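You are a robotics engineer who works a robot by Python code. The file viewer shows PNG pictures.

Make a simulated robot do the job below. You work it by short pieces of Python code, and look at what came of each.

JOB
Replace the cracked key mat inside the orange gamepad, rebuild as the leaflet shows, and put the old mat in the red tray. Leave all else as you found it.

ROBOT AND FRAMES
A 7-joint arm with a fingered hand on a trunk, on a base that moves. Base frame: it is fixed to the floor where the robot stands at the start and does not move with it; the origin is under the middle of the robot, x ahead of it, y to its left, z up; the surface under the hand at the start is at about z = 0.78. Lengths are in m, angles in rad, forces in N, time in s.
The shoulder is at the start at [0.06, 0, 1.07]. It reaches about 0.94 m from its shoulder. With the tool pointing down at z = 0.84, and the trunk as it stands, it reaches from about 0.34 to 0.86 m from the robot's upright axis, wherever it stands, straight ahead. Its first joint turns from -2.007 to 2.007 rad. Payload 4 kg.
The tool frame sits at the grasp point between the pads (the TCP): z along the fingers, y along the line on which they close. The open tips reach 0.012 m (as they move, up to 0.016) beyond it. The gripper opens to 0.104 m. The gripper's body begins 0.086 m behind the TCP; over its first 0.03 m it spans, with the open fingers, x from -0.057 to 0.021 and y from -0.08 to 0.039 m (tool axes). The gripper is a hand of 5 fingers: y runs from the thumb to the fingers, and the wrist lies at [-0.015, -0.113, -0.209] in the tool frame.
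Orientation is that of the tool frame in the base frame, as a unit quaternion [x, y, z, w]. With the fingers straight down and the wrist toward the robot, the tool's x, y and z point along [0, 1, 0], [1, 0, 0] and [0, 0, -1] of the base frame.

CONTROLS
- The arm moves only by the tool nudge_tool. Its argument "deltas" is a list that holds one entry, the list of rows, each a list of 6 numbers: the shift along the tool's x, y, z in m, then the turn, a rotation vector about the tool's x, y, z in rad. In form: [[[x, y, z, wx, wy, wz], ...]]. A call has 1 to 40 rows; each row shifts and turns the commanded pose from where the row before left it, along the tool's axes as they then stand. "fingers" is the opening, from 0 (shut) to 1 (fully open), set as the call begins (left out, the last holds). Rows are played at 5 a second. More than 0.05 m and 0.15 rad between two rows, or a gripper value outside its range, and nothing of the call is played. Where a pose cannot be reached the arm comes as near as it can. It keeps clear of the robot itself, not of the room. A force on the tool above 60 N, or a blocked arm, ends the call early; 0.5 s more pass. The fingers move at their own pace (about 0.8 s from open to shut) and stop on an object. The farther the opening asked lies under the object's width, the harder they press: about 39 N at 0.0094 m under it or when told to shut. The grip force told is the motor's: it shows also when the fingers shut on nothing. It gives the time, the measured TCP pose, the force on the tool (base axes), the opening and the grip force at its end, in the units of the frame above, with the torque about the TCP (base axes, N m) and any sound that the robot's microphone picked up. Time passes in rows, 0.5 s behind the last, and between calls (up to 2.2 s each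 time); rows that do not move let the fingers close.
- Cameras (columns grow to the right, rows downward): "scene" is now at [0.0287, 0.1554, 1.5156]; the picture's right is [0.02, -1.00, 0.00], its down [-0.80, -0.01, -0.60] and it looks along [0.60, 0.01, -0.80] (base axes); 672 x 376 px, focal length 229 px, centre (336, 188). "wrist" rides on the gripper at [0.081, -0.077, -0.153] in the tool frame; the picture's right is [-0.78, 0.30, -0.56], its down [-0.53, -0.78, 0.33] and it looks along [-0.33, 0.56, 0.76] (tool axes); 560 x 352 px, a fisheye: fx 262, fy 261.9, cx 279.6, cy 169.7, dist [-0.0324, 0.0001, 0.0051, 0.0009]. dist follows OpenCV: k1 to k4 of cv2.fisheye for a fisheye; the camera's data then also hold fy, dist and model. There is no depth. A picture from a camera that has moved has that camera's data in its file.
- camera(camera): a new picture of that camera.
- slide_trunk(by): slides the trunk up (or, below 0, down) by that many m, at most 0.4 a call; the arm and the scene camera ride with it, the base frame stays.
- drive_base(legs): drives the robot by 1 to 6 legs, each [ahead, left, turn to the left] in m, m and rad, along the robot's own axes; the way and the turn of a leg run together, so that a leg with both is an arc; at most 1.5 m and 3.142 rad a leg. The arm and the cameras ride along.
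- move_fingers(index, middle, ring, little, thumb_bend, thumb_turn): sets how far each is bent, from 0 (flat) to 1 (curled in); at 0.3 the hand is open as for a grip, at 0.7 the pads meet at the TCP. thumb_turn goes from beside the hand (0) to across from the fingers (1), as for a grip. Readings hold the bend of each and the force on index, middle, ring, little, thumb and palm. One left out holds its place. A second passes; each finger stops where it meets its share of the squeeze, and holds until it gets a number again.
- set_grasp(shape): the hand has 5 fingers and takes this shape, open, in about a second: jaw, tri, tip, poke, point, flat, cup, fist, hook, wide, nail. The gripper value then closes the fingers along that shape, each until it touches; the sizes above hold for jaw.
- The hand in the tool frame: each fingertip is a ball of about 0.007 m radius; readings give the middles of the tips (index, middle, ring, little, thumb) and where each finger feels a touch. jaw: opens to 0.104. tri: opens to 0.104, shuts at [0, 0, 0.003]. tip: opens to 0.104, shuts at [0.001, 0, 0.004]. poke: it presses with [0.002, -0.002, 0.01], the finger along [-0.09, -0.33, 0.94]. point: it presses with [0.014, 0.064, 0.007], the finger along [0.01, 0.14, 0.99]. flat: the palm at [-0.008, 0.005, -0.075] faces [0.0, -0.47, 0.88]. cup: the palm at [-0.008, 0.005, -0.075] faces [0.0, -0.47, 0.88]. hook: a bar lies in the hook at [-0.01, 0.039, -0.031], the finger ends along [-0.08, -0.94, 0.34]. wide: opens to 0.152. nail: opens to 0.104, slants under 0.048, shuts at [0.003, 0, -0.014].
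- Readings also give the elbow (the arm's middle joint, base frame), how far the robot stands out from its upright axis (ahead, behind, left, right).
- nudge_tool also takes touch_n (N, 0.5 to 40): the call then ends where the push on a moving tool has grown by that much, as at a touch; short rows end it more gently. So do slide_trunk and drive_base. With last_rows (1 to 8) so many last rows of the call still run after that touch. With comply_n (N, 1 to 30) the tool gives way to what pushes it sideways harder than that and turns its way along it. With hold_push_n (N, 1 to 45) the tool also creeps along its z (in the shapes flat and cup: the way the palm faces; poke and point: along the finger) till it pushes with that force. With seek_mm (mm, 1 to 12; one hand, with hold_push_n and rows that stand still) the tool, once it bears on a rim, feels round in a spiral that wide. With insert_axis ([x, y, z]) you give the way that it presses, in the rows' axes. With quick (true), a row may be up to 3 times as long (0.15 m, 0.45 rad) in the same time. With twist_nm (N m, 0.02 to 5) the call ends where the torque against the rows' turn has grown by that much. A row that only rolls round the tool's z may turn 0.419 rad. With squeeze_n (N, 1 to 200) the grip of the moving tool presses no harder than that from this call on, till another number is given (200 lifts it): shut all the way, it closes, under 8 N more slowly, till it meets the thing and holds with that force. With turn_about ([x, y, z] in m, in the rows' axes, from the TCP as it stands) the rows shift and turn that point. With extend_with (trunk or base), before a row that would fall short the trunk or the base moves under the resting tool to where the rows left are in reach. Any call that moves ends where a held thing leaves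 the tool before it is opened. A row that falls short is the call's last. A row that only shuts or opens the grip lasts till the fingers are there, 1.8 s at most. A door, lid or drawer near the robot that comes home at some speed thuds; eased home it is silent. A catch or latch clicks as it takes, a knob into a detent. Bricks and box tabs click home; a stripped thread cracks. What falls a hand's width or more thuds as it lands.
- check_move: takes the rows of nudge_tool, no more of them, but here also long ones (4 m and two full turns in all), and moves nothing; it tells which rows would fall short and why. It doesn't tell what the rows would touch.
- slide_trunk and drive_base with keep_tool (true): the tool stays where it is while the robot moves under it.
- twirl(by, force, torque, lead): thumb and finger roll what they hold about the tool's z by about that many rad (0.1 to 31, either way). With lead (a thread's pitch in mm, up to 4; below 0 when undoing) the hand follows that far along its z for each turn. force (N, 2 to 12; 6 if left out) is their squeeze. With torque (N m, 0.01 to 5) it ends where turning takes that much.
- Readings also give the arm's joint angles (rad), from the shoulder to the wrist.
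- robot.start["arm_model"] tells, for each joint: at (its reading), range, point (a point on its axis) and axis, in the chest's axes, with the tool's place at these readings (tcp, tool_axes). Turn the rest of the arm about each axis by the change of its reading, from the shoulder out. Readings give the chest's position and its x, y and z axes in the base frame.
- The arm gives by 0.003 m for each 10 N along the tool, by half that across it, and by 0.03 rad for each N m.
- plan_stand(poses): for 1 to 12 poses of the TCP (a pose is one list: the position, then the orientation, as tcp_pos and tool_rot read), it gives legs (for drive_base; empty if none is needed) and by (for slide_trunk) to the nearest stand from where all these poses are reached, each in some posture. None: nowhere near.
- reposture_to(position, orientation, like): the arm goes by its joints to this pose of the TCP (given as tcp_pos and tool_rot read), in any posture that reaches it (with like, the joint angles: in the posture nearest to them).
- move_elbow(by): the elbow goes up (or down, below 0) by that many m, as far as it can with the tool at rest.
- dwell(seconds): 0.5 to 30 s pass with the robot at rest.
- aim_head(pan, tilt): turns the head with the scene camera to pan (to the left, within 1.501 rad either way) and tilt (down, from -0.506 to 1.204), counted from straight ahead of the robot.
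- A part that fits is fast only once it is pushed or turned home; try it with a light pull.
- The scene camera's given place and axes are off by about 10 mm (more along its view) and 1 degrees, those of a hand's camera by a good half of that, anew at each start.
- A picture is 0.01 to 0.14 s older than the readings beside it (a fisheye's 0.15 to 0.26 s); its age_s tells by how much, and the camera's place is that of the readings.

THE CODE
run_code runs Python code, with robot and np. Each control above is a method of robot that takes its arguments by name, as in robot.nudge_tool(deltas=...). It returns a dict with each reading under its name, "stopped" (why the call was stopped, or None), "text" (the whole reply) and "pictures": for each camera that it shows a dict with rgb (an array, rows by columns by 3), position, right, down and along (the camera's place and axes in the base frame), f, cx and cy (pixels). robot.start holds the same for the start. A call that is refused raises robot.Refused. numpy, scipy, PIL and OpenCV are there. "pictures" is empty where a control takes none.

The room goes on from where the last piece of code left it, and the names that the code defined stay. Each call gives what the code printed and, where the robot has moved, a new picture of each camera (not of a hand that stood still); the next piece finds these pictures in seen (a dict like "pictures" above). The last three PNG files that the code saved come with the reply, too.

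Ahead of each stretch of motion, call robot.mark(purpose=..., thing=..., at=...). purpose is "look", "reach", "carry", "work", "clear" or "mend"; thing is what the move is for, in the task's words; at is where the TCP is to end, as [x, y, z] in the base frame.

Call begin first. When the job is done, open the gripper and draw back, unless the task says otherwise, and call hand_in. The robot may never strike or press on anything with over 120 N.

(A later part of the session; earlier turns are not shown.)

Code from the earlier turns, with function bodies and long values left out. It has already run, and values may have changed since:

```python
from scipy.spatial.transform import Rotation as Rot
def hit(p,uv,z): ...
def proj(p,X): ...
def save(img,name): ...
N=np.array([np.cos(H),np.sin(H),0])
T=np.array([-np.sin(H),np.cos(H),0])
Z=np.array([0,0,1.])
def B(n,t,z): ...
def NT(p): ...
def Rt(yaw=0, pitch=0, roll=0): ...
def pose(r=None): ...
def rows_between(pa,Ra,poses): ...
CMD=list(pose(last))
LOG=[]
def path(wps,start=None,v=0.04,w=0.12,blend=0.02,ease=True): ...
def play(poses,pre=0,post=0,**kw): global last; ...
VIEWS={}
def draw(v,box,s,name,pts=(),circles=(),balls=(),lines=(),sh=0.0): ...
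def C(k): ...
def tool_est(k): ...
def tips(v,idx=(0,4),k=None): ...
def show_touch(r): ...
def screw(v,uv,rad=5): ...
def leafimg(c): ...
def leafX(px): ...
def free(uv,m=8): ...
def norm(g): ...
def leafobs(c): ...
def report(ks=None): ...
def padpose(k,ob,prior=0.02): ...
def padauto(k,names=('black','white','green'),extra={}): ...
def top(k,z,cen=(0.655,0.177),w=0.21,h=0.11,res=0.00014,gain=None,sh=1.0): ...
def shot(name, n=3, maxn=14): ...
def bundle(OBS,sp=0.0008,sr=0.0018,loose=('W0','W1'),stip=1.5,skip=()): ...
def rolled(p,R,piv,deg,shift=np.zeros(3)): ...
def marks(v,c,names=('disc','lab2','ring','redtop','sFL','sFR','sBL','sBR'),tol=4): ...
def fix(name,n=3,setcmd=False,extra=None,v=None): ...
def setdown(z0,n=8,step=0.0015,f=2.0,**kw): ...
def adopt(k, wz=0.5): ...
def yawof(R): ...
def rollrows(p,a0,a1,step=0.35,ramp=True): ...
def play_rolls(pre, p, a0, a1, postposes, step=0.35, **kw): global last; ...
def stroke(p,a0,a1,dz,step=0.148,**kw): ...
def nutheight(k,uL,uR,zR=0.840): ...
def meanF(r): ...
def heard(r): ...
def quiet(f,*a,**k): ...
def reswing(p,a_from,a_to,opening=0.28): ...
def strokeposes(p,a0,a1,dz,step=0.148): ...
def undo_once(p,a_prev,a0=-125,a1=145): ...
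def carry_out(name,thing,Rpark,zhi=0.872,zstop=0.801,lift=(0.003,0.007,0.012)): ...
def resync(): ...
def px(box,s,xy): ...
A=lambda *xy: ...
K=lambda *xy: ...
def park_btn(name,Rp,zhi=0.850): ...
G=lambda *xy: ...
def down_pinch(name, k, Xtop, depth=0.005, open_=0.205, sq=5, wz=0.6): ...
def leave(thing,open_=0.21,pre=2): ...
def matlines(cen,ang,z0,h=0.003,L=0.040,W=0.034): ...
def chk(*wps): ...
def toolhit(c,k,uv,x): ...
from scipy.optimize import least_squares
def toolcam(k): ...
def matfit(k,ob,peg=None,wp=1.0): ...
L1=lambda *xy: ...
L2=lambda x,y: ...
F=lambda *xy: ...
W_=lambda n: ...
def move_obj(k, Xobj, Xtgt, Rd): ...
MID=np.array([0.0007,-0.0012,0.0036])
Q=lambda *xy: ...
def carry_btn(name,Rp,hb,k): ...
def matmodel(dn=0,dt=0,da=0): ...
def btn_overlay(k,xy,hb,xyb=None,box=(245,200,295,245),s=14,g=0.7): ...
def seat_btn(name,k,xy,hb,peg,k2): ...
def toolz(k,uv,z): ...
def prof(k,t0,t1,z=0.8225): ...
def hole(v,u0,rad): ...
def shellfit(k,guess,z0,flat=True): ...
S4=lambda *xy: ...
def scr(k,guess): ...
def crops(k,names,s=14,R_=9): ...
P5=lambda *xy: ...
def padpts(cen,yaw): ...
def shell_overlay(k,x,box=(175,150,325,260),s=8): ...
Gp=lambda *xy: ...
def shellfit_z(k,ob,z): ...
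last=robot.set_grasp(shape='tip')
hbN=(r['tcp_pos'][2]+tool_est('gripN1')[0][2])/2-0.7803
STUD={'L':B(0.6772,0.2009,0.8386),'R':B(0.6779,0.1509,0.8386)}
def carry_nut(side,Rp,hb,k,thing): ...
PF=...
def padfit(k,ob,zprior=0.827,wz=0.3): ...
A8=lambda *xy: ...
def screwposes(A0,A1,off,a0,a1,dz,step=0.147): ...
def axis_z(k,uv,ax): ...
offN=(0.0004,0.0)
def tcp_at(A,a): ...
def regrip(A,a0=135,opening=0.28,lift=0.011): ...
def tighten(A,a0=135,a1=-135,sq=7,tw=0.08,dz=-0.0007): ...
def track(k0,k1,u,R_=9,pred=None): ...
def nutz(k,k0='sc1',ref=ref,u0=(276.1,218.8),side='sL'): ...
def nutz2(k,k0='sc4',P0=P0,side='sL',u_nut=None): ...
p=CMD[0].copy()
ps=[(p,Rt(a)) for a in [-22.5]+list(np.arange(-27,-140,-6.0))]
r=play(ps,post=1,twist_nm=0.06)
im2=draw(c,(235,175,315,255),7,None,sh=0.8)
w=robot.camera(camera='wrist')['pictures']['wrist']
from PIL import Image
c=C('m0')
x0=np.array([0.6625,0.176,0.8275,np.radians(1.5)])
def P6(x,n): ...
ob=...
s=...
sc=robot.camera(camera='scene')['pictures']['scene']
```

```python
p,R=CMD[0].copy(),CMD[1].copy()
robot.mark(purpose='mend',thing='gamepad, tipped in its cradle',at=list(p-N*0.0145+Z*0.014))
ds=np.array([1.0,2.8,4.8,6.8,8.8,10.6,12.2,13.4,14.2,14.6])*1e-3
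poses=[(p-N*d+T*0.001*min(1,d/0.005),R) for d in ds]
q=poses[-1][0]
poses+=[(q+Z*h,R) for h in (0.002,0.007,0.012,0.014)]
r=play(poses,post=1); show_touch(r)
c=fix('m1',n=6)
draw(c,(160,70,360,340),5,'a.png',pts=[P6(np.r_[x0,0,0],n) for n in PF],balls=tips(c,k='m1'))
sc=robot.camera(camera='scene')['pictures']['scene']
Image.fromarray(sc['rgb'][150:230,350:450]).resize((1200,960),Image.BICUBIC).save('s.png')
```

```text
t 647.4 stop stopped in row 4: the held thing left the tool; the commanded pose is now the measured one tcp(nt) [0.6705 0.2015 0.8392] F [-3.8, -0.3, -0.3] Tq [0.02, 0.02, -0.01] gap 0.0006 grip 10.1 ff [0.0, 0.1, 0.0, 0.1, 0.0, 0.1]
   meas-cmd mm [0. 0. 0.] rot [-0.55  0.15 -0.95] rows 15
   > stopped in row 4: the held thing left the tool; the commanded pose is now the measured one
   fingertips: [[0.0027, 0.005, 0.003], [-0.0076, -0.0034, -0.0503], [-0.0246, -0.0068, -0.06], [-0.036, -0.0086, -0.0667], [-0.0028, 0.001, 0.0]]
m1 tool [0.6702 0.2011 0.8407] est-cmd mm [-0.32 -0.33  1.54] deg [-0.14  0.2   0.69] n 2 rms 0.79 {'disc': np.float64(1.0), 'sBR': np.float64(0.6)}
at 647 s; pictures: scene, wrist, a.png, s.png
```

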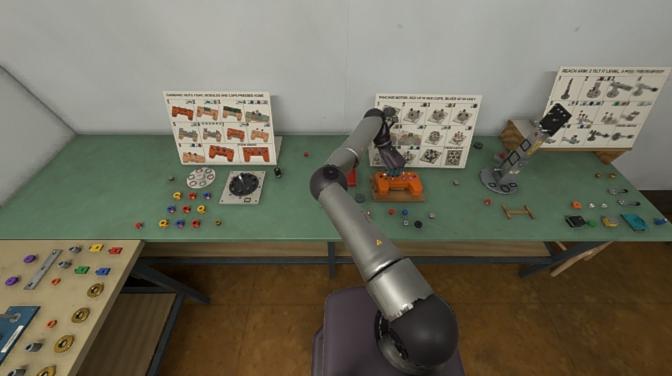

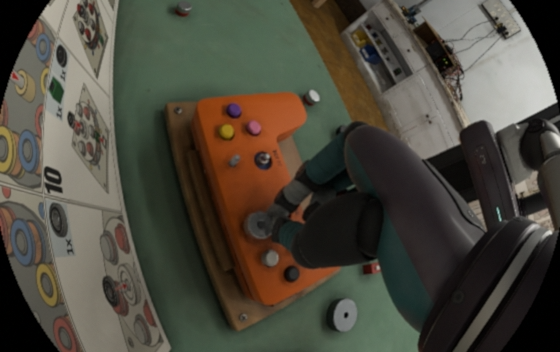

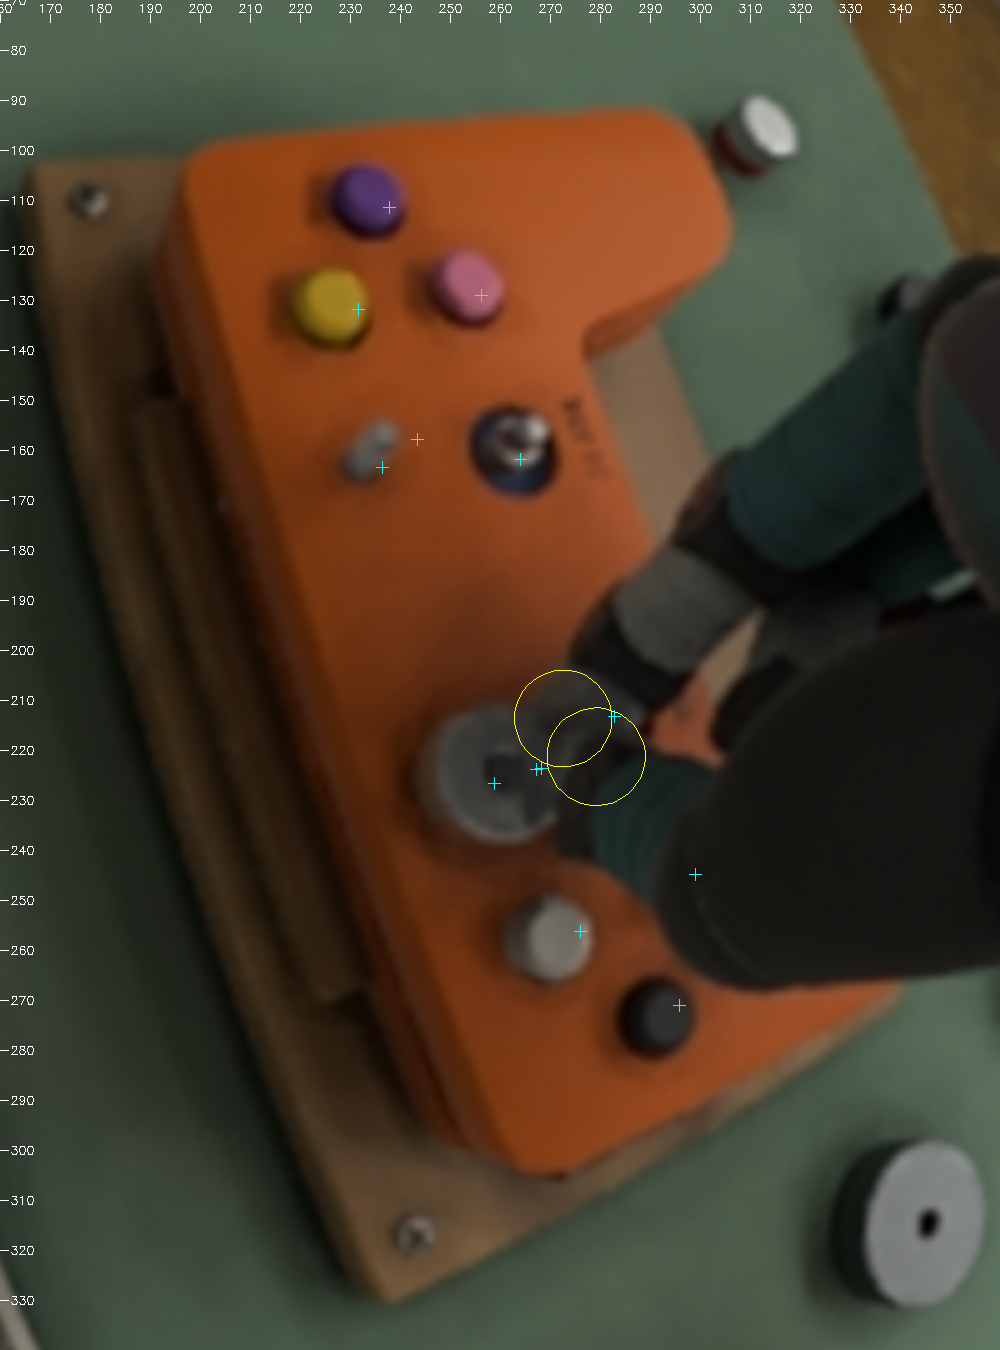

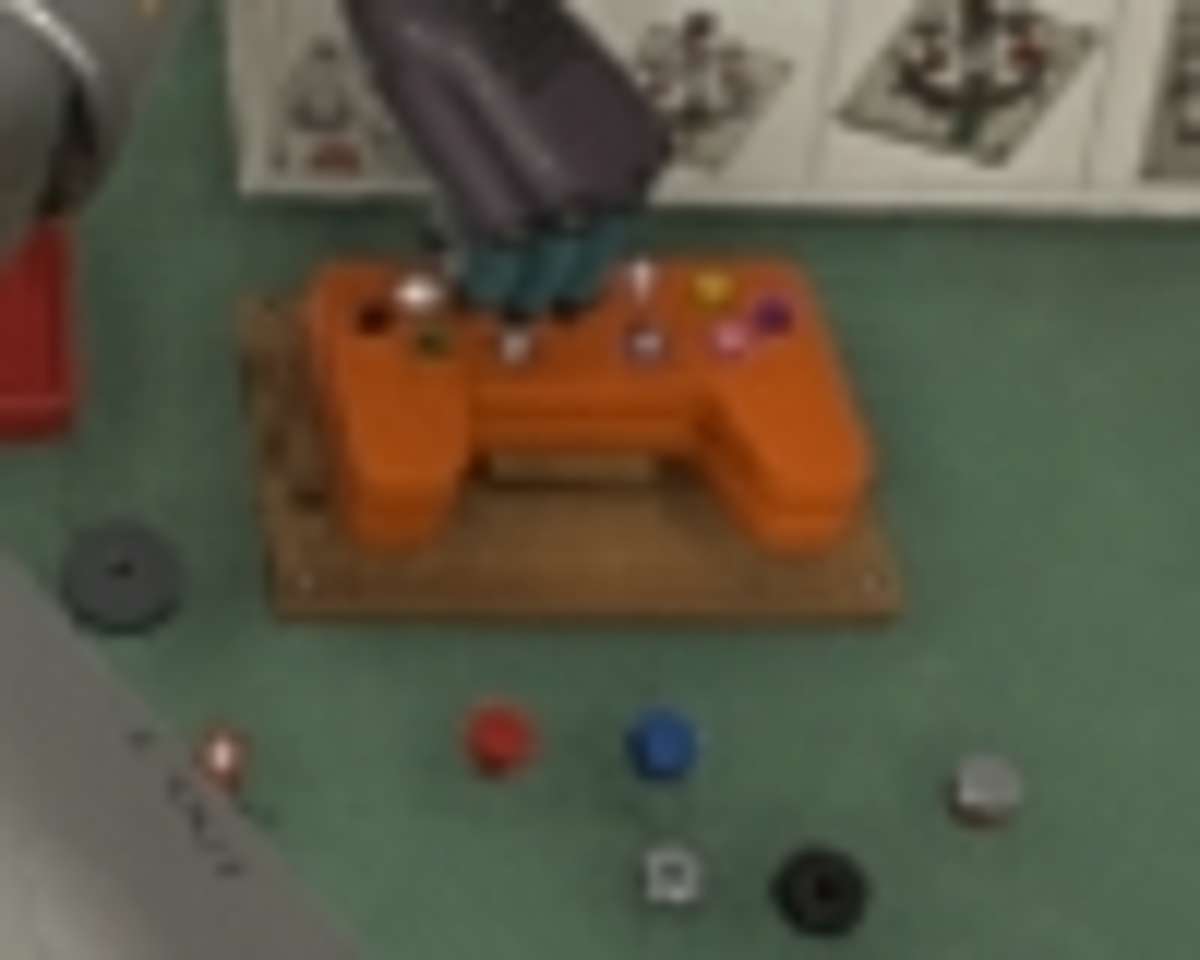

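```python
p,R=CMD[0].copy(),CMD[1].copy()
robot.mark(purpose='mend',thing='gamepad, tipped in its cradle',at=list(p-N*0.009+Z*0.014))
ds=np.array([1.2,3.0,4.8,6.4,7.6,8.5,9.0])*1e-3
poses=[(p-N*d+Z*0.001*min(1,d/0.006),R) for d in ds]
q=poses[-1][0]
poses+=[(q+Z*h,R) for h in (0.002,0.007,0.012,0.014)]
r=play(poses,post=1); show_touch(r)
c=fix('m2',n=6)
draw(c,(160,70,360,340),5,'a.png',pts=[P6(np.r_[x0,0,0],n) for n in PF],balls=tips(c,k='m2'))
sc=robot.camera(camera='scene')['pictures']['scene']
Image.fromarray(sc['rgb'][150:230,350:450]).resize((1200,960),Image.BICUBIC).save('s.png')
```

```text
t 650.4 stop None tcp(nt) [0.663  0.2017 0.8562] F [-0.3, 0.5, 0.7] Tq [0.01, 0.04, 0.01] gap 0.0004 grip 9.7 ff [0.0, 0.0, 0.1, 0.0, 0.0, 0.1]
   meas-cmd mm [1.5 0.2 2. ] rot [-0.22  0.06 -1.32] rows 12
   fingertips: [[0.0011, 0.0025, 0.0016], [-0.0073, -0.0021, -0.0589], [-0.025, -0.0052, -0.0655], [-0.0368, -0.0045, -0.0704], [-0.0042, 0.0021, 0.0]]
m2 tool [0.6622 0.2004 0.8559] est-cmd mm [ 0.65 -1.13  1.68] deg [-0.05  0.11  0.92] n 2 rms 0.82 {'disc': np.float64(0.9), 'sBR': np.float64(0.7)}
at 650 s; pictures: scene, wrist, a.png, s.png
```

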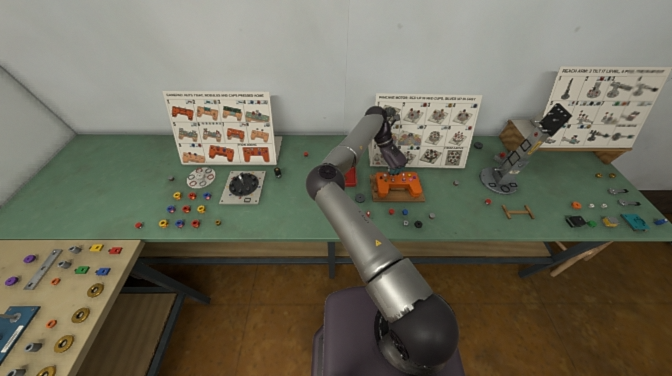

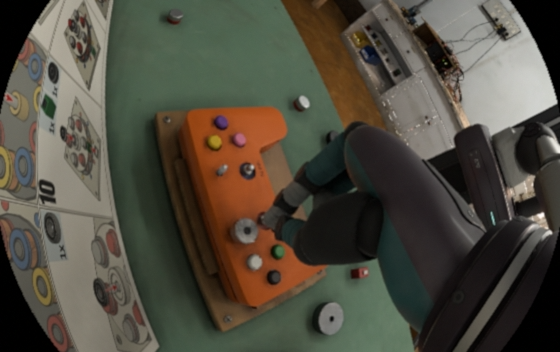

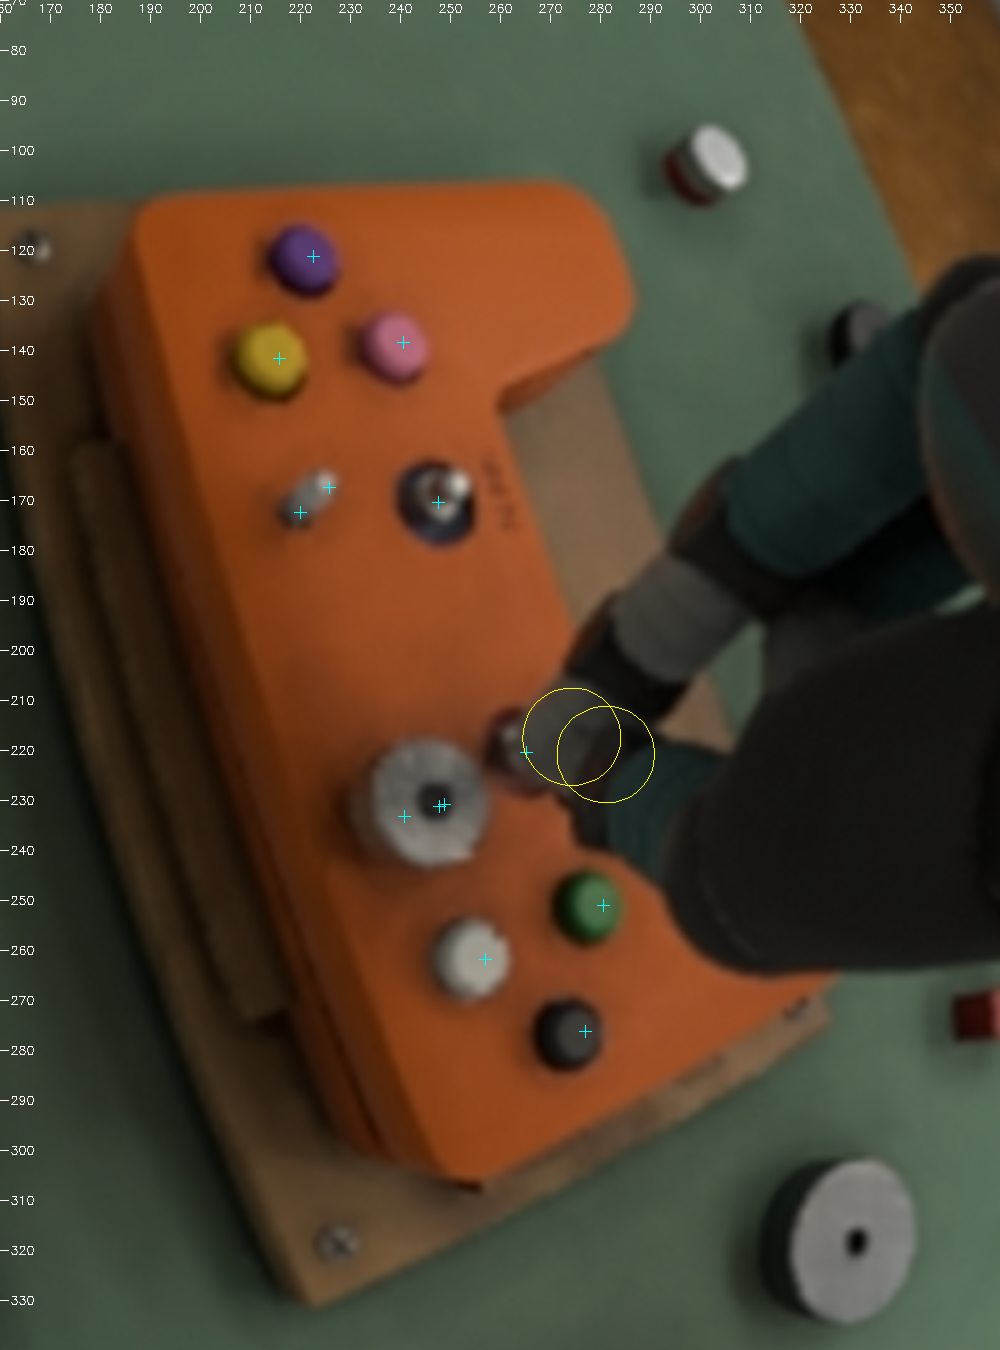

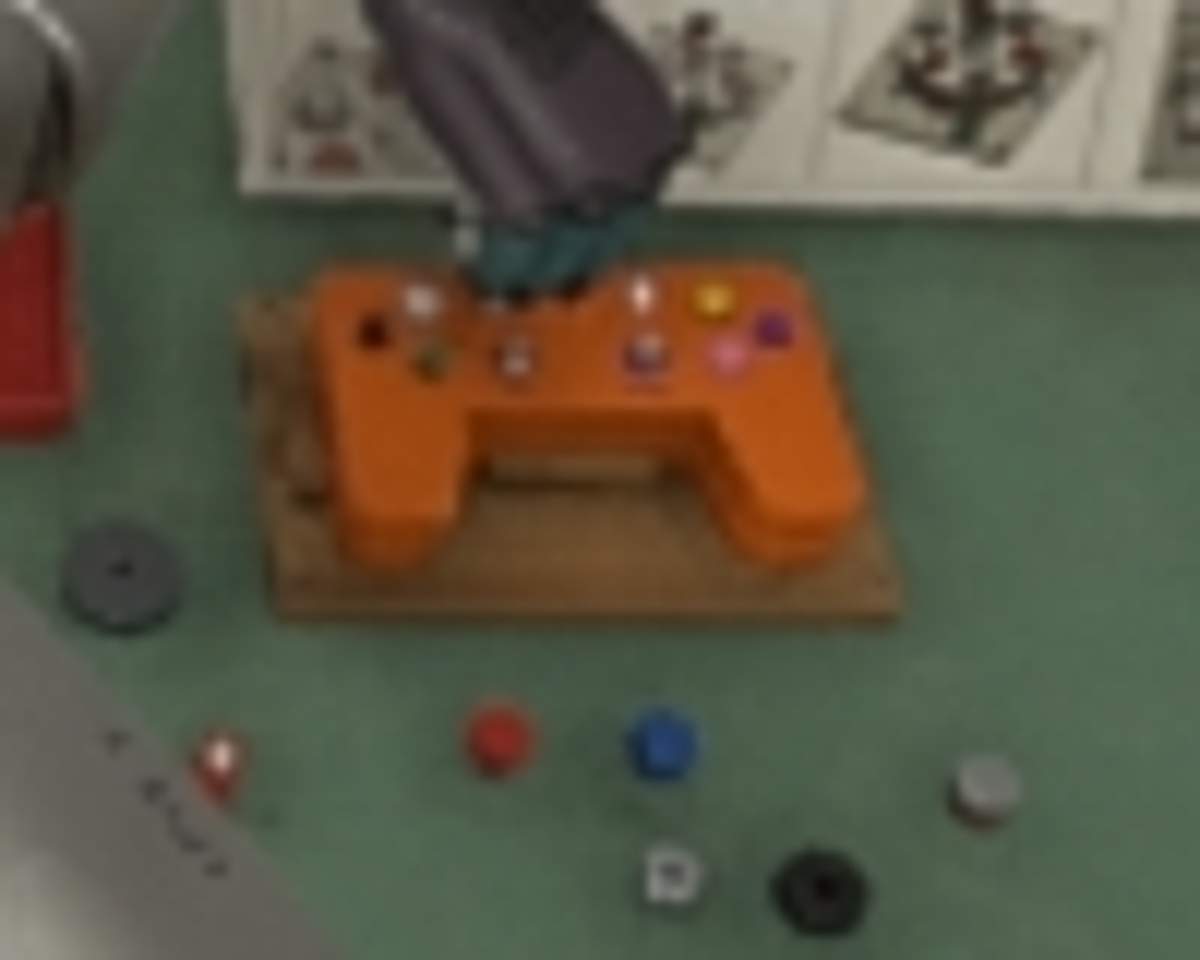

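```python
c=C('m2'); v=VIEWS['m2']
f=lambda X,Y: (160+X/5-0.0,70+Y/5-0.0)
ob={'pu':f(307,257),'y':f(274,355),'pi':f(398,344),'w':f(478,960),'k':f(573,1032),'g':f(594,905),'sRt':f(326,483),'nL':f(436,801)}
s=least_squares(lambda x: np.concatenate([proj(c,P6(x,n))-np.array(u) for n,u in ob.items()]),np.r_[x0,0,0],x_scale=[1e-3]*3+[0.01]*3)
print(s.x[:3].round(4),np.degrees(s.x[3:]).round(1),s.fun.round(1))
print([k for k in VIEWS][-40:])
ims=[]
for k in ['sc1','sc4','m2']:
    print(k, yawof(tool_est(k)[1]), NT(tool_est(k)[0]))
    ims.append(draw(C(k),(160,90,340,330),3,None))
save(np.hstack(ims),'a.png')
```

```text
[0.6636 0.1755 0.827 ] [ 0.9  0.4 -1.8] [ 0.3 -0.1  0.1  0.2 -0.3 -0.2 -0.3 -0.4  0.4  0.1 -0.2  0.2 -0.2  0.1  0.2  0. ]
['inF', 'matIn', 'preW2', 'gripW2', 'ovW', 'inW', 'preG2', 'gripG2', 'ovG', 'inG', 'preK2', 'gripK2', 'ovK', 'inK', 'inK2', 'padB', 'preS2', 'gripS2', 'ovS', 'ovS2', 'ovS3', 'ovS4', 'ovS5', 'preN1', 'gripN1', 'ovN1', 'inN1', 'sc1', 'rg1', 'sc2', 'sc3', 'sc4', 'sc4b', 'sc5', 'rg6', 'sc6', 'sc7', 'm0', 'm1', 'm2']
sc1 -135.03525512453504 [0.6765 0.2015 0.84  ]
sc4 -134.93079493183762 [0.6748 0.2007 0.8412]
m2 -134.07619518457489 [0.6622 0.2004 0.8559]
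at 650 s; pictures: a.png
```

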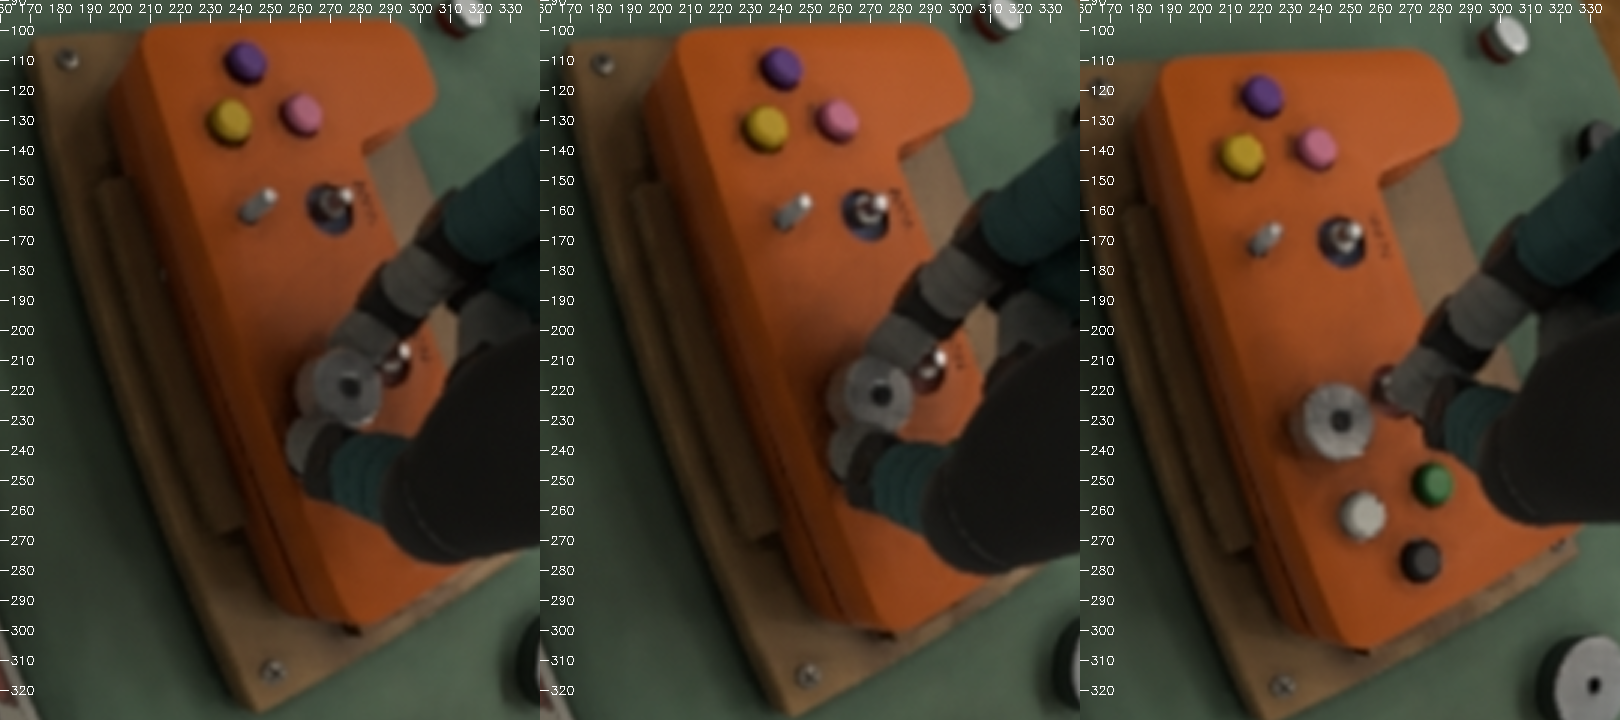

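```python
for k in ['gripN1','ovN1','inN1','sc1','rg1','sc2','sc3','sc4','sc5','rg6','sc6','sc7']:
    r=VIEWS[k]['read']; print(k,'yaw %.0f'%yawof(tool_est(k)[1]),NT(tool_est(k)[0]),'idx',r['fingertips'][0],'th',r['fingertips'][4],'gap',r['finger_gap'],'ff',r['finger forces'] if 'finger forces' in r else [x for x in r if 'forc' in x], 'Tq',r['wrist_torque'],'F',r['wrist_force'])
print(list(last.keys()))
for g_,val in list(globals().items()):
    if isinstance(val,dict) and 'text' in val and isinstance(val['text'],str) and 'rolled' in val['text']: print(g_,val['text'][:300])
print(hbN, MID)
print(NT(hit(C('m2'),f(436,801),0.8404)))
```

```text
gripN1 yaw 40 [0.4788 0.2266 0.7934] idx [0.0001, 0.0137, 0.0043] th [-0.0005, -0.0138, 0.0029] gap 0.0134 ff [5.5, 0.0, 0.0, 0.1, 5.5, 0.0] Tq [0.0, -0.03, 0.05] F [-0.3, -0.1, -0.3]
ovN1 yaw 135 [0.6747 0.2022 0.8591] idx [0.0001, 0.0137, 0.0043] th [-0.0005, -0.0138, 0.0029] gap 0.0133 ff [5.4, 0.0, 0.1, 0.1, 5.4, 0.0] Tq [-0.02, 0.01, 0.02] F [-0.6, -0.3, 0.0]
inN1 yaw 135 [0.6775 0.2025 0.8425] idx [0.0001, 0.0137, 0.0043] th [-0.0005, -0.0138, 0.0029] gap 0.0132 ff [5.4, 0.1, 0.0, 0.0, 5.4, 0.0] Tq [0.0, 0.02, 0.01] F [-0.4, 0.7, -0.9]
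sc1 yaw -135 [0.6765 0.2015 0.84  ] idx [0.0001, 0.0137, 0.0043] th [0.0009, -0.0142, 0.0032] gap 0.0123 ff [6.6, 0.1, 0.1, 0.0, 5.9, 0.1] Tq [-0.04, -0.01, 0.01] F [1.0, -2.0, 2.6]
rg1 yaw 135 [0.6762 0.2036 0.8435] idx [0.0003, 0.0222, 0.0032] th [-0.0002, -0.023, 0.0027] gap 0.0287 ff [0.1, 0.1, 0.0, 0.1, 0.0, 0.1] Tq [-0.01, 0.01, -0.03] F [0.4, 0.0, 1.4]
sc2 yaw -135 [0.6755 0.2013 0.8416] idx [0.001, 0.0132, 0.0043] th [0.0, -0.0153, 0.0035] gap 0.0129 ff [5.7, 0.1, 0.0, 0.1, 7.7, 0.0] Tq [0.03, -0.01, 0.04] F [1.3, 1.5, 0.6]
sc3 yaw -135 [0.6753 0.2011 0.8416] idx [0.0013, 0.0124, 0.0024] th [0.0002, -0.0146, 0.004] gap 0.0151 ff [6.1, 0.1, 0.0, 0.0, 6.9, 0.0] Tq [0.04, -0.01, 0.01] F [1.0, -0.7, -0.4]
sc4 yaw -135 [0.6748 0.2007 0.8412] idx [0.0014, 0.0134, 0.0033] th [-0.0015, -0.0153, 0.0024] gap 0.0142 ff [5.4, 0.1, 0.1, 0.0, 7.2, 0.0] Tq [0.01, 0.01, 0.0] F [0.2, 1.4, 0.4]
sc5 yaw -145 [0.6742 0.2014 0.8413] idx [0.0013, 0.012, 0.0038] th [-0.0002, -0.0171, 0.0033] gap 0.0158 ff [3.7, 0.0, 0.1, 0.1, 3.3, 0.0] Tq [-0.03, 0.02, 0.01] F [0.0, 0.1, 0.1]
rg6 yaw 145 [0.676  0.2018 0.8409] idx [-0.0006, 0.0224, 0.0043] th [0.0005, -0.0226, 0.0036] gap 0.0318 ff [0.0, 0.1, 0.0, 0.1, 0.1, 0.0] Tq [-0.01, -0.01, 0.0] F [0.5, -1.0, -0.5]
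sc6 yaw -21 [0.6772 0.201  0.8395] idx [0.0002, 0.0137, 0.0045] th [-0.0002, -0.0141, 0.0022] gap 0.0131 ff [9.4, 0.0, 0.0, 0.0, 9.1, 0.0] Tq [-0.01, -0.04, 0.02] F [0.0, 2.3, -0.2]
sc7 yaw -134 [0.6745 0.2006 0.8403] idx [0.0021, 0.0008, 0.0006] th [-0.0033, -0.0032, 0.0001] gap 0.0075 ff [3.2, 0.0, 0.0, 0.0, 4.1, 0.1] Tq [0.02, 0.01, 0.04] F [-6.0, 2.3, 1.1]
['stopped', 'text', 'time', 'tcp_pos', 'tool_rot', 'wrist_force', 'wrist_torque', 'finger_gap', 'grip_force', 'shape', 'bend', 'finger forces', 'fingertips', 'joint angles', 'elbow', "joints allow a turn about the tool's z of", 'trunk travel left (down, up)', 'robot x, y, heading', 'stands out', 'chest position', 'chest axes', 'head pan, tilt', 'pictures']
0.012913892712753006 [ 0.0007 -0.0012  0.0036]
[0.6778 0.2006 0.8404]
at 650 s; pictures: none, as the robot has not moved
```

```python
q=robot.camera(camera='wrist'); print(q.keys()); print(q['text'])
for p_,R_,r in LOG[-8:]:
    print(r['time'],r['stopped'],[l for l in r['text'].split('\n') if 'mean' in l or 'torque' in l or 'heard' in l])
```

```text
dict_keys(['stopped', 'text', 'taken', 'pictures'])
taken
609.8 None ['wrist_torque: [-0.01, 0.01, 0.04]']
618.7 None ['mean force: [0.02, -0.2, -0.02]', 'wrist_torque: [0.01, 0.03, -0.01]']
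626.8 None ['mean force: [-0.27, -0.7, 0.23]', 'wrist_torque: [-0.03, 0.02, 0.01]']
635.9 None ['mean force: [-0.29, -0.3, -0.12]', 'wrist_torque: [0.03, 0.02, 0.03]']
641.0 stopped in row 22: the torque grew by the amount asked; the commanded pose is now the measured one ['wrist_torque: [-0.01, -0.04, 0.02]', 'stopped in row 22: the torque grew by the amount asked; the commanded pose is now the measured one']
645.9 None ['wrist_torque: [0.02, 0.01, 0.04]']
647.4 stopped in row 4: the held thing left the tool; the commanded pose is now the measured one ['wrist_torque: [0.02, 0.02, -0.01]']
650.4 None ['wrist_torque: [0.01, 0.04, 0.01]']
at 650 s; pictures: none, as the robot has not moved
```

```python
adopt('m2',wz=0.7)
A=B(0.6778,0.2006,0.8408)
p,R=CMD[0].copy(),CMD[1].copy()
p0,R0=tcp_at(A,-112)
robot.mark(purpose='mend',thing='left thumb nut: check that it is tight',at=list(p0))
r=play(path([(p0+Z*0.013,R0)],v=0.008,w=0.11,blend=0.004)+[(p0+Z*0.009,R0),(p0+Z*0.007,R0)],post=1,fingers=0.28); show_touch(r)
c=fix('m3',n=6)
pe,Re=tool_est('m3')
draw(c,(200,150,340,290),7,'a.png',pts=[B(0.6778,0.2006,0.8404)],balls=tips(c,k='m3'))
print('tool frame of nut',Re.T@(B(0.6778,0.2006,0.8404)-pe))
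```

```text
t 652.5 stop None tcp(nt) [0.6789 0.2013 0.8493] F [-0.2, -1.0, -0.1] Tq [-0.01, 0.0, -0.01] gap 0.0297 grip 0.0 ff [0.0, 0.0, 0.1, 0.0, 0.0, 0.0]
   meas-cmd mm [1.5 0.5 1.5] rot [-0.22  0.13 -1.43] rows 9
   fingertips: [[0.0003, 0.0212, 0.0039], [-0.0091, -0.004, -0.0474], [-0.0252, -0.0072, -0.0558], [-0.0358, -0.008, -0.0614], [-0.0001, -0.0214, 0.0027]]
m3 tool [0.6788 0.1998 0.8502] est-cmd mm [ 1.33 -0.93  2.39] deg [-0.11  0.03  1.02] n 3 rms 0.50 {'lab2': np.float64(0.5), 'sBL': np.float64(0.4), 'sBR': np.float64(0.6)}
tool frame of nut [-0.0012 -0.0004  0.0098]
at 652 s; pictures: scene, wrist, a.png
```

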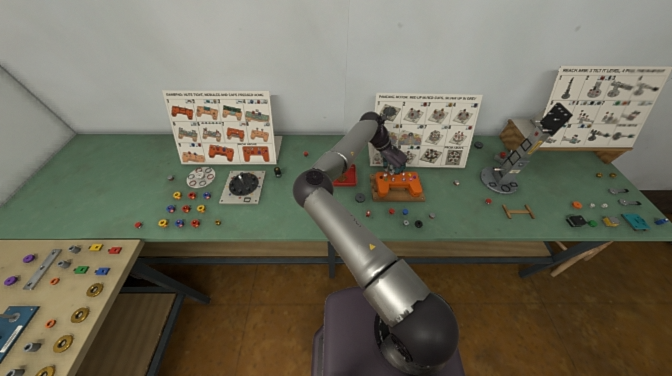

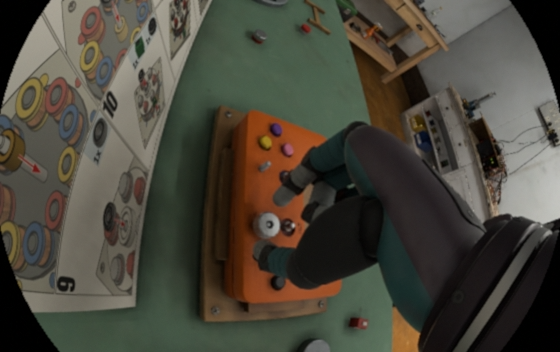

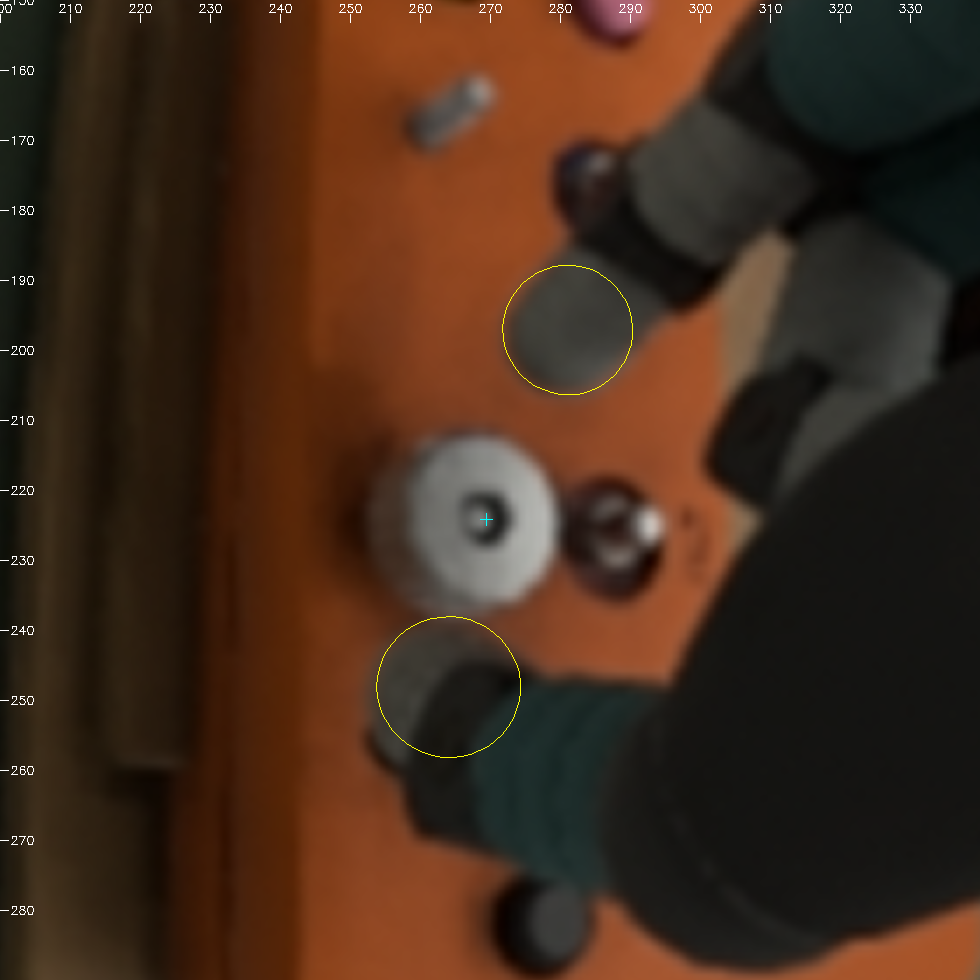

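```python
p,R=CMD[0].copy(),CMD[1].copy()
p1=p+R@np.array([-0.0010,-0.0004,0.0090])
r=play([(p1+Z*h,R) for h in (0.006,0.003,0.0008,0)],post=0)
r=play([],post=3,fingers=0.0,squeeze_n=8); show_touch(r)
c=fix('m4',n=4)
A=p1+R@np.array([0.0,0,0])
poses=[(A,Rt(a)) for a in np.arange(-114,-156,-4.)]
r=play(poses,post=2,twist_nm=0.04); show_touch(r); print('yaw',yawof(pose(r)[1]))
c=fix('m5',n=4)
save(np.hstack([draw(C(k),(220,160,320,280),7,None,balls=tips(C(k),k=k)) for k in ('m4','m5')]),'a.png')
```

```text
t 653.6 stop None tcp(nt) [0.6793 0.201  0.8397] F [0.1, 0.4, -0.1] Tq [-0.03, -0.03, 0.0] gap 0.0297 grip 0.1 ff [0.0, 0.0, 0.1, 0.1, 0.1, 0.1]
   meas-cmd mm [ 2.6 -0.5  0.9] rot [-0.22  0.13 -1.43] rows 4
t 655.6 stop None tcp(nt) [0.6792 0.2009 0.8394] F [-1.3, -0.4, 0.3] Tq [0.01, 0.01, -0.01] gap 0.0159 grip 8.2 ff [7.3, 0.0, 0.1, 0.1, 6.8, 0.1]
   meas-cmd mm [ 2.6 -0.6  0.6] rot [-0.22  0.13 -1.43] rows 3
   > mean force: [-0.02, -0.26, -0.08]
   > touch: [[-0.0001, 0.0103, 0.003], -, -, -, [0.0, -0.0084, 0.0035]]
   fingertips: [[0.0002, 0.0145, 0.0033], [-0.0096, -0.003, -0.0553], [-0.0246, -0.0066, -0.0625], [-0.036, -0.0073, -0.0689], [0.0008, -0.0135, 0.0027]]
   touch: [[-0.0001, 0.0103, 0.003], -, -, -, [0.0, -0.0084, 0.0035]]
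m4 tool [0.678  0.2008 0.8405] est-cmd mm [ 1.33 -0.71  1.73] deg [-0.09  0.04  0.94] n 3 rms 0.48 {'lab2': np.float64(0.5), 'sBL': np.float64(0.4), 'sBR': np.float64(0.6)}
t 657.4 stop stopped in row 7: the torque grew by the amount asked; the commanded pose is now the measured one tcp(nt) [0.6787 0.2007 0.8394] F [0.4, -0.4, 0.7] Tq [0.01, -0.03, 0.07] gap 0.0138 grip 7.8 ff [7.1, 0.0, 0.1, 0.0, 7.2, 0.0]
   meas-cmd mm [0. 0. 0.] rot [ -0.42   0.19 -25.85] rows 13
   > touch: [[0.0002, 0.0094, 0.0042], -, -, -, [0.0003, -0.0081, 0.0028]]
   > stopped in row 7: the torque grew by the amount asked; the commanded pose is now the measured one
   fingertips: [[0.0008, 0.014, 0.0034], [-0.0089, -0.0026, -0.0593], [-0.0247, -0.0048, -0.0663], [-0.0371, -0.005, -0.0704], [-0.0011, -0.0128, 0.0035]]
   touch: [[0.0002, 0.0094, 0.0042], -, -, -, [0.0003, -0.0081, 0.0028]]
yaw -128.1520419297719
code22:9: RuntimeWarning: invalid value encountered in divide
  uv=np.array([(xx*w_).sum(),(yy*w_).sum()])/w_.sum()/s+uv-rad
no marks
at 657 s; pictures: scene, wrist, a.png
```

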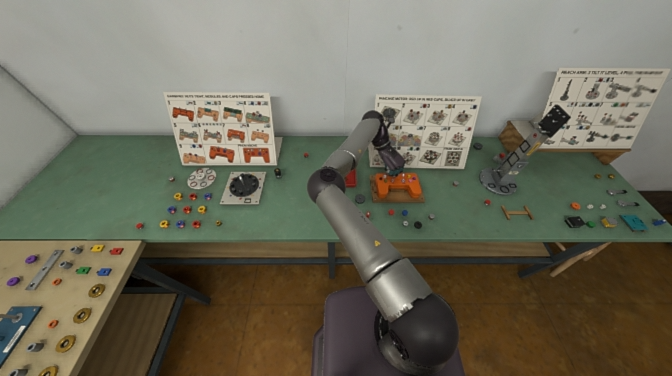

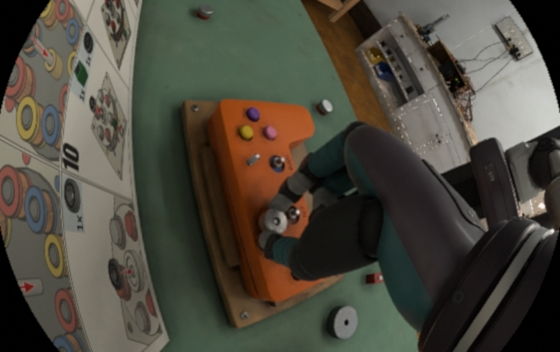

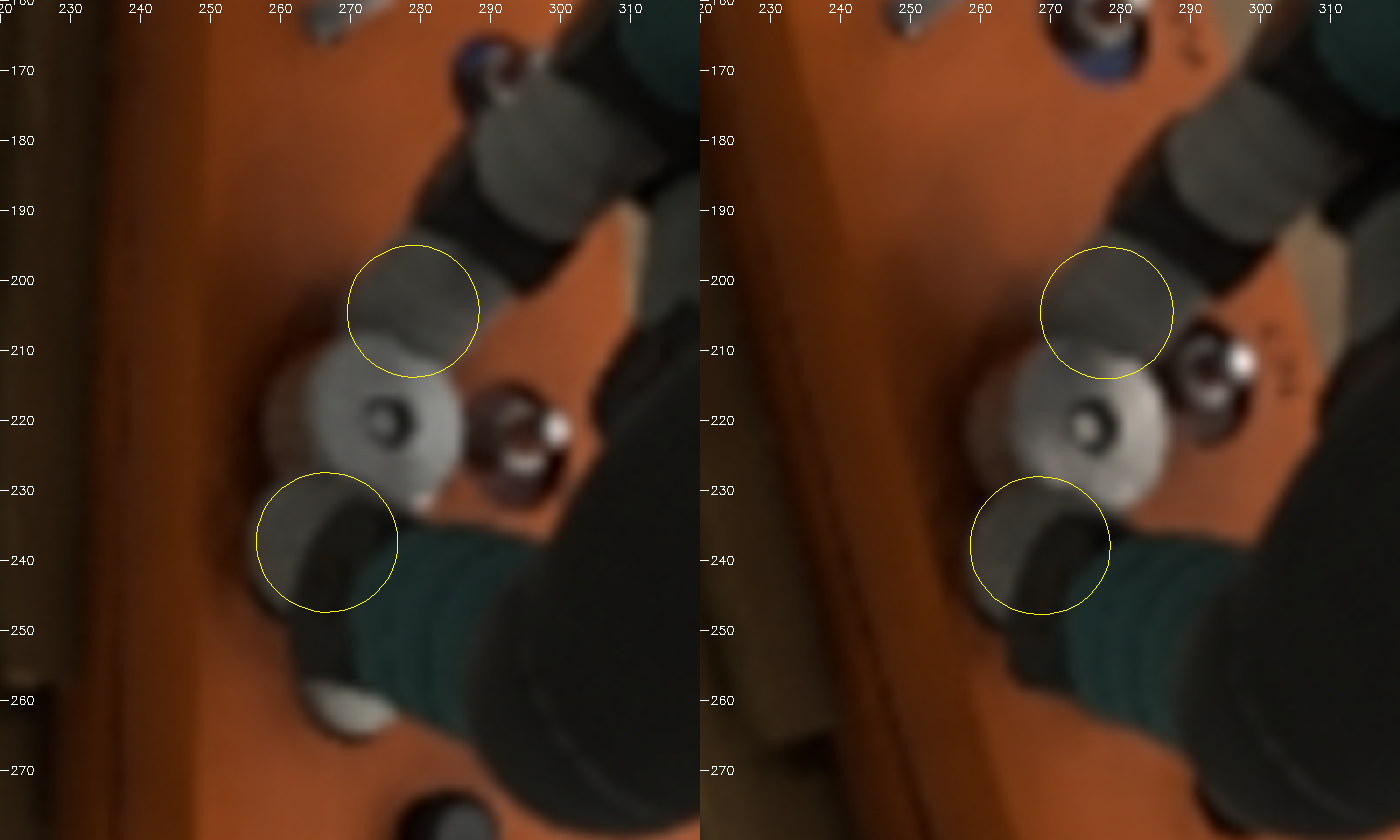

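```python
for i,(p_,R_,r) in enumerate(LOG):
    if 120<r['time']<330:
        print(i,r['time'],NT(p_),'yaw %.0f'%yawof(R_),'grip',r['grip_force'],'gap',r['finger_gap'],'Tz',r['wrist_torque'][2],(r['stopped'] or '')[:50],heard(r))
```

```text
50 157.9 [0.6773 0.1981 0.8415] yaw 50 grip 1.7 gap 0.0198 Tz 0.03  []
51 234.1 [0.678  0.2017 0.8423] yaw -110 grip 5.8 gap 0.0172 Tz -0.02  []
52 240.9 [0.678  0.2017 0.843 ] yaw 130 grip 6.5 gap 0.0143 Tz -0.03  []
53 241.9 [0.678  0.2017 0.846 ] yaw 130 grip 5.8 gap 0.0154 Tz -0.01  []
54 256.3 [0.6777 0.2022 0.8472] yaw 145 grip 6.0 gap 0.0123 Tz -0.03  []
55 257.2 [0.6777 0.2022 0.8512] yaw 145 grip 6.2 gap 0.0123 Tz 0.02  []
56 262.0 [0.478 0.23  0.801] yaw 70 grip 6.6 gap 0.0136 Tz 0.02  []
57 263.9 [0.4787 0.2283 0.7931] yaw 70 grip 5.9 gap 0.0124 Tz 0.01 stopped in row 7: the force on the tool changed by []
58 265.4 [0.478  0.23   0.7931] yaw 70 grip 0.0 gap 0.032 Tz -0.03  []
59 273.0 [0.6779 0.1519 0.84  ] yaw -135 grip 7.9 gap 0.0128 Tz -0.01  []
60 273.9 [0.6779 0.1519 0.84  ] yaw -129 grip 8.0 gap 0.0127 Tz -0.06  []
61 274.6 [0.6779 0.1519 0.84  ] yaw -121 grip 8.3 gap 0.0127 Tz 0.0  []
62 275.3 [0.6779 0.1519 0.84  ] yaw -110 grip 7.7 gap 0.0127 Tz -0.02  []
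63 282.0 [0.6779 0.1519 0.8411] yaw 140 grip 6.1 gap 0.0132 Tz -0.01  []
64 296.4 [0.6779 0.1519 0.8452] yaw 140 grip 6.2 gap 0.0117 Tz -0.04  []
65 310.7 [0.6779 0.1519 0.8458] yaw 140 grip 6.1 gap 0.015 Tz -0.02  []
66 325.2 [0.6779 0.1519 0.8464] yaw 140 grip 6.0 gap 0.0139 Tz -0.07  []
at 657 s; pictures: none, as the robot has not moved
```

```python
resync(); print(NT(CMD[0]),yawof(CMD[1]))
print('preN1',NT(tool_est('preN1')[0]),yawof(tool_est('preN1')[1]))
p,R=CMD[0].copy(),CMD[1].copy()
tgt=B(0.477,0.167,0.808)
robot.mark(purpose='clear',thing='left thumb nut',at=list(p+Z*0.018))
pre=[(p,R)]*2+[(p+Z*h,R) for h in (0.002,0.008,0.018)]
wps=[(B(0.66,0.198,0.875),Rt(-105)),(B(0.56,0.18,0.875),Rt(-20)),(B(0.485,0.168,0.84),Rt(45)),(tgt,Rt(55))]
ps=path(wps,start=(p+Z*0.018,R),v=0.03,w=0.135,blend=0.02)
print(len(ps))
rows=rows_between(CMD[0],CMD[1],pre+ps)
print(robot.check_move(deltas=[rows[:40]])['text'][:400])
```

```text
[0.6777 0.2011 0.8402] -128.15643094527184
preN1 [0.4802 0.2285 0.8101] 39.96546401440654
26
every row is in reach
fingertips at the last pose, as now bent (base frame): [[0.424, 0.295, 0.802], [0.428, 0.277, 0.865], [0.442, 0.268, 0.872], [0.453, 0.264, 0.876], [0.416, 0.269, 0.803]]
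at 657 s; pictures: scene, wrist
```

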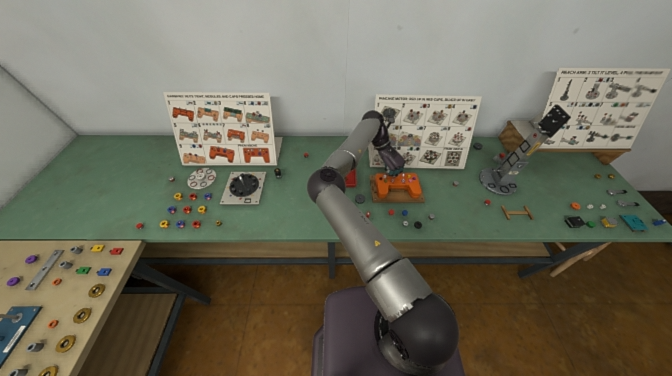

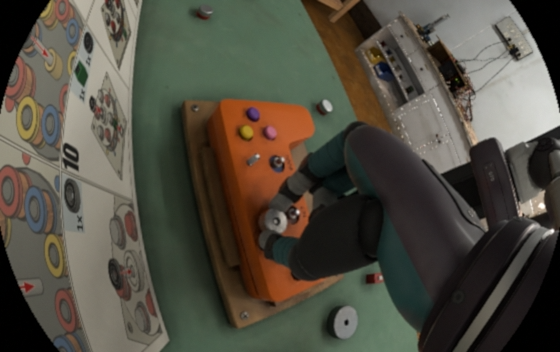

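```python
r=play(pre[:2]+pre[2:4],fingers=0.29)
robot.mark(purpose='reach',thing='right thumb nut',at=list(B(0.477,0.167,0.794)))
r=play(pre[4:]+ps,post=1); show_touch(r)
c=fix('preN2',n=6)
draw(c,(200,150,350,290),7,'a.png',pts=[B(0.477,0.167,0.7943)],balls=tips(c,k='preN2'))
```

```text
t 659.4 stop None tcp(nt) [0.6789 0.2005 0.8466] F [-0.3, 0.2, -0.3] Tq [0.0, -0.03, 0.02] gap 0.0313 grip 0.1 ff [0.0, 0.1, 0.0, 0.0, 0.0, 0.0]
   meas-cmd mm [ 1.2 -0.5 -1.6] rot [ 0.07 -0.01  0.11] rows 4
t 666.0 stop None tcp(nt) [0.478  0.1665 0.8076] F [0.0, -0.1, 0.0] Tq [0.01, -0.03, 0.02] gap 0.0313 grip 0.1 ff [0.0, 0.0, 0.0, 0.0, 0.1, 0.1]
   meas-cmd mm [ 1.  -0.5 -0.4] rot [-0.23  0.04  0.12] rows 28
   fingertips: [[-0.0003, 0.023, 0.0038], [-0.0081, -0.0037, -0.0471], [-0.0246, -0.0076, -0.0547], [-0.0356, -0.0084, -0.062], [0.0002, -0.0226, 0.0031]]
preN2 tool [0.4783 0.1679 0.8078] est-cmd mm [ 1.34  0.92 -0.23] deg [ 0.37 -0.13 -0.06] n 4 rms 0.70 {'disc': np.float64(0.3), 'lab2': np.float64(0.5), 'redtop': np.float64(0.6), 'sFR': np.float64(1.1)}
at 666 s; pictures: scene, wrist, a.png
```

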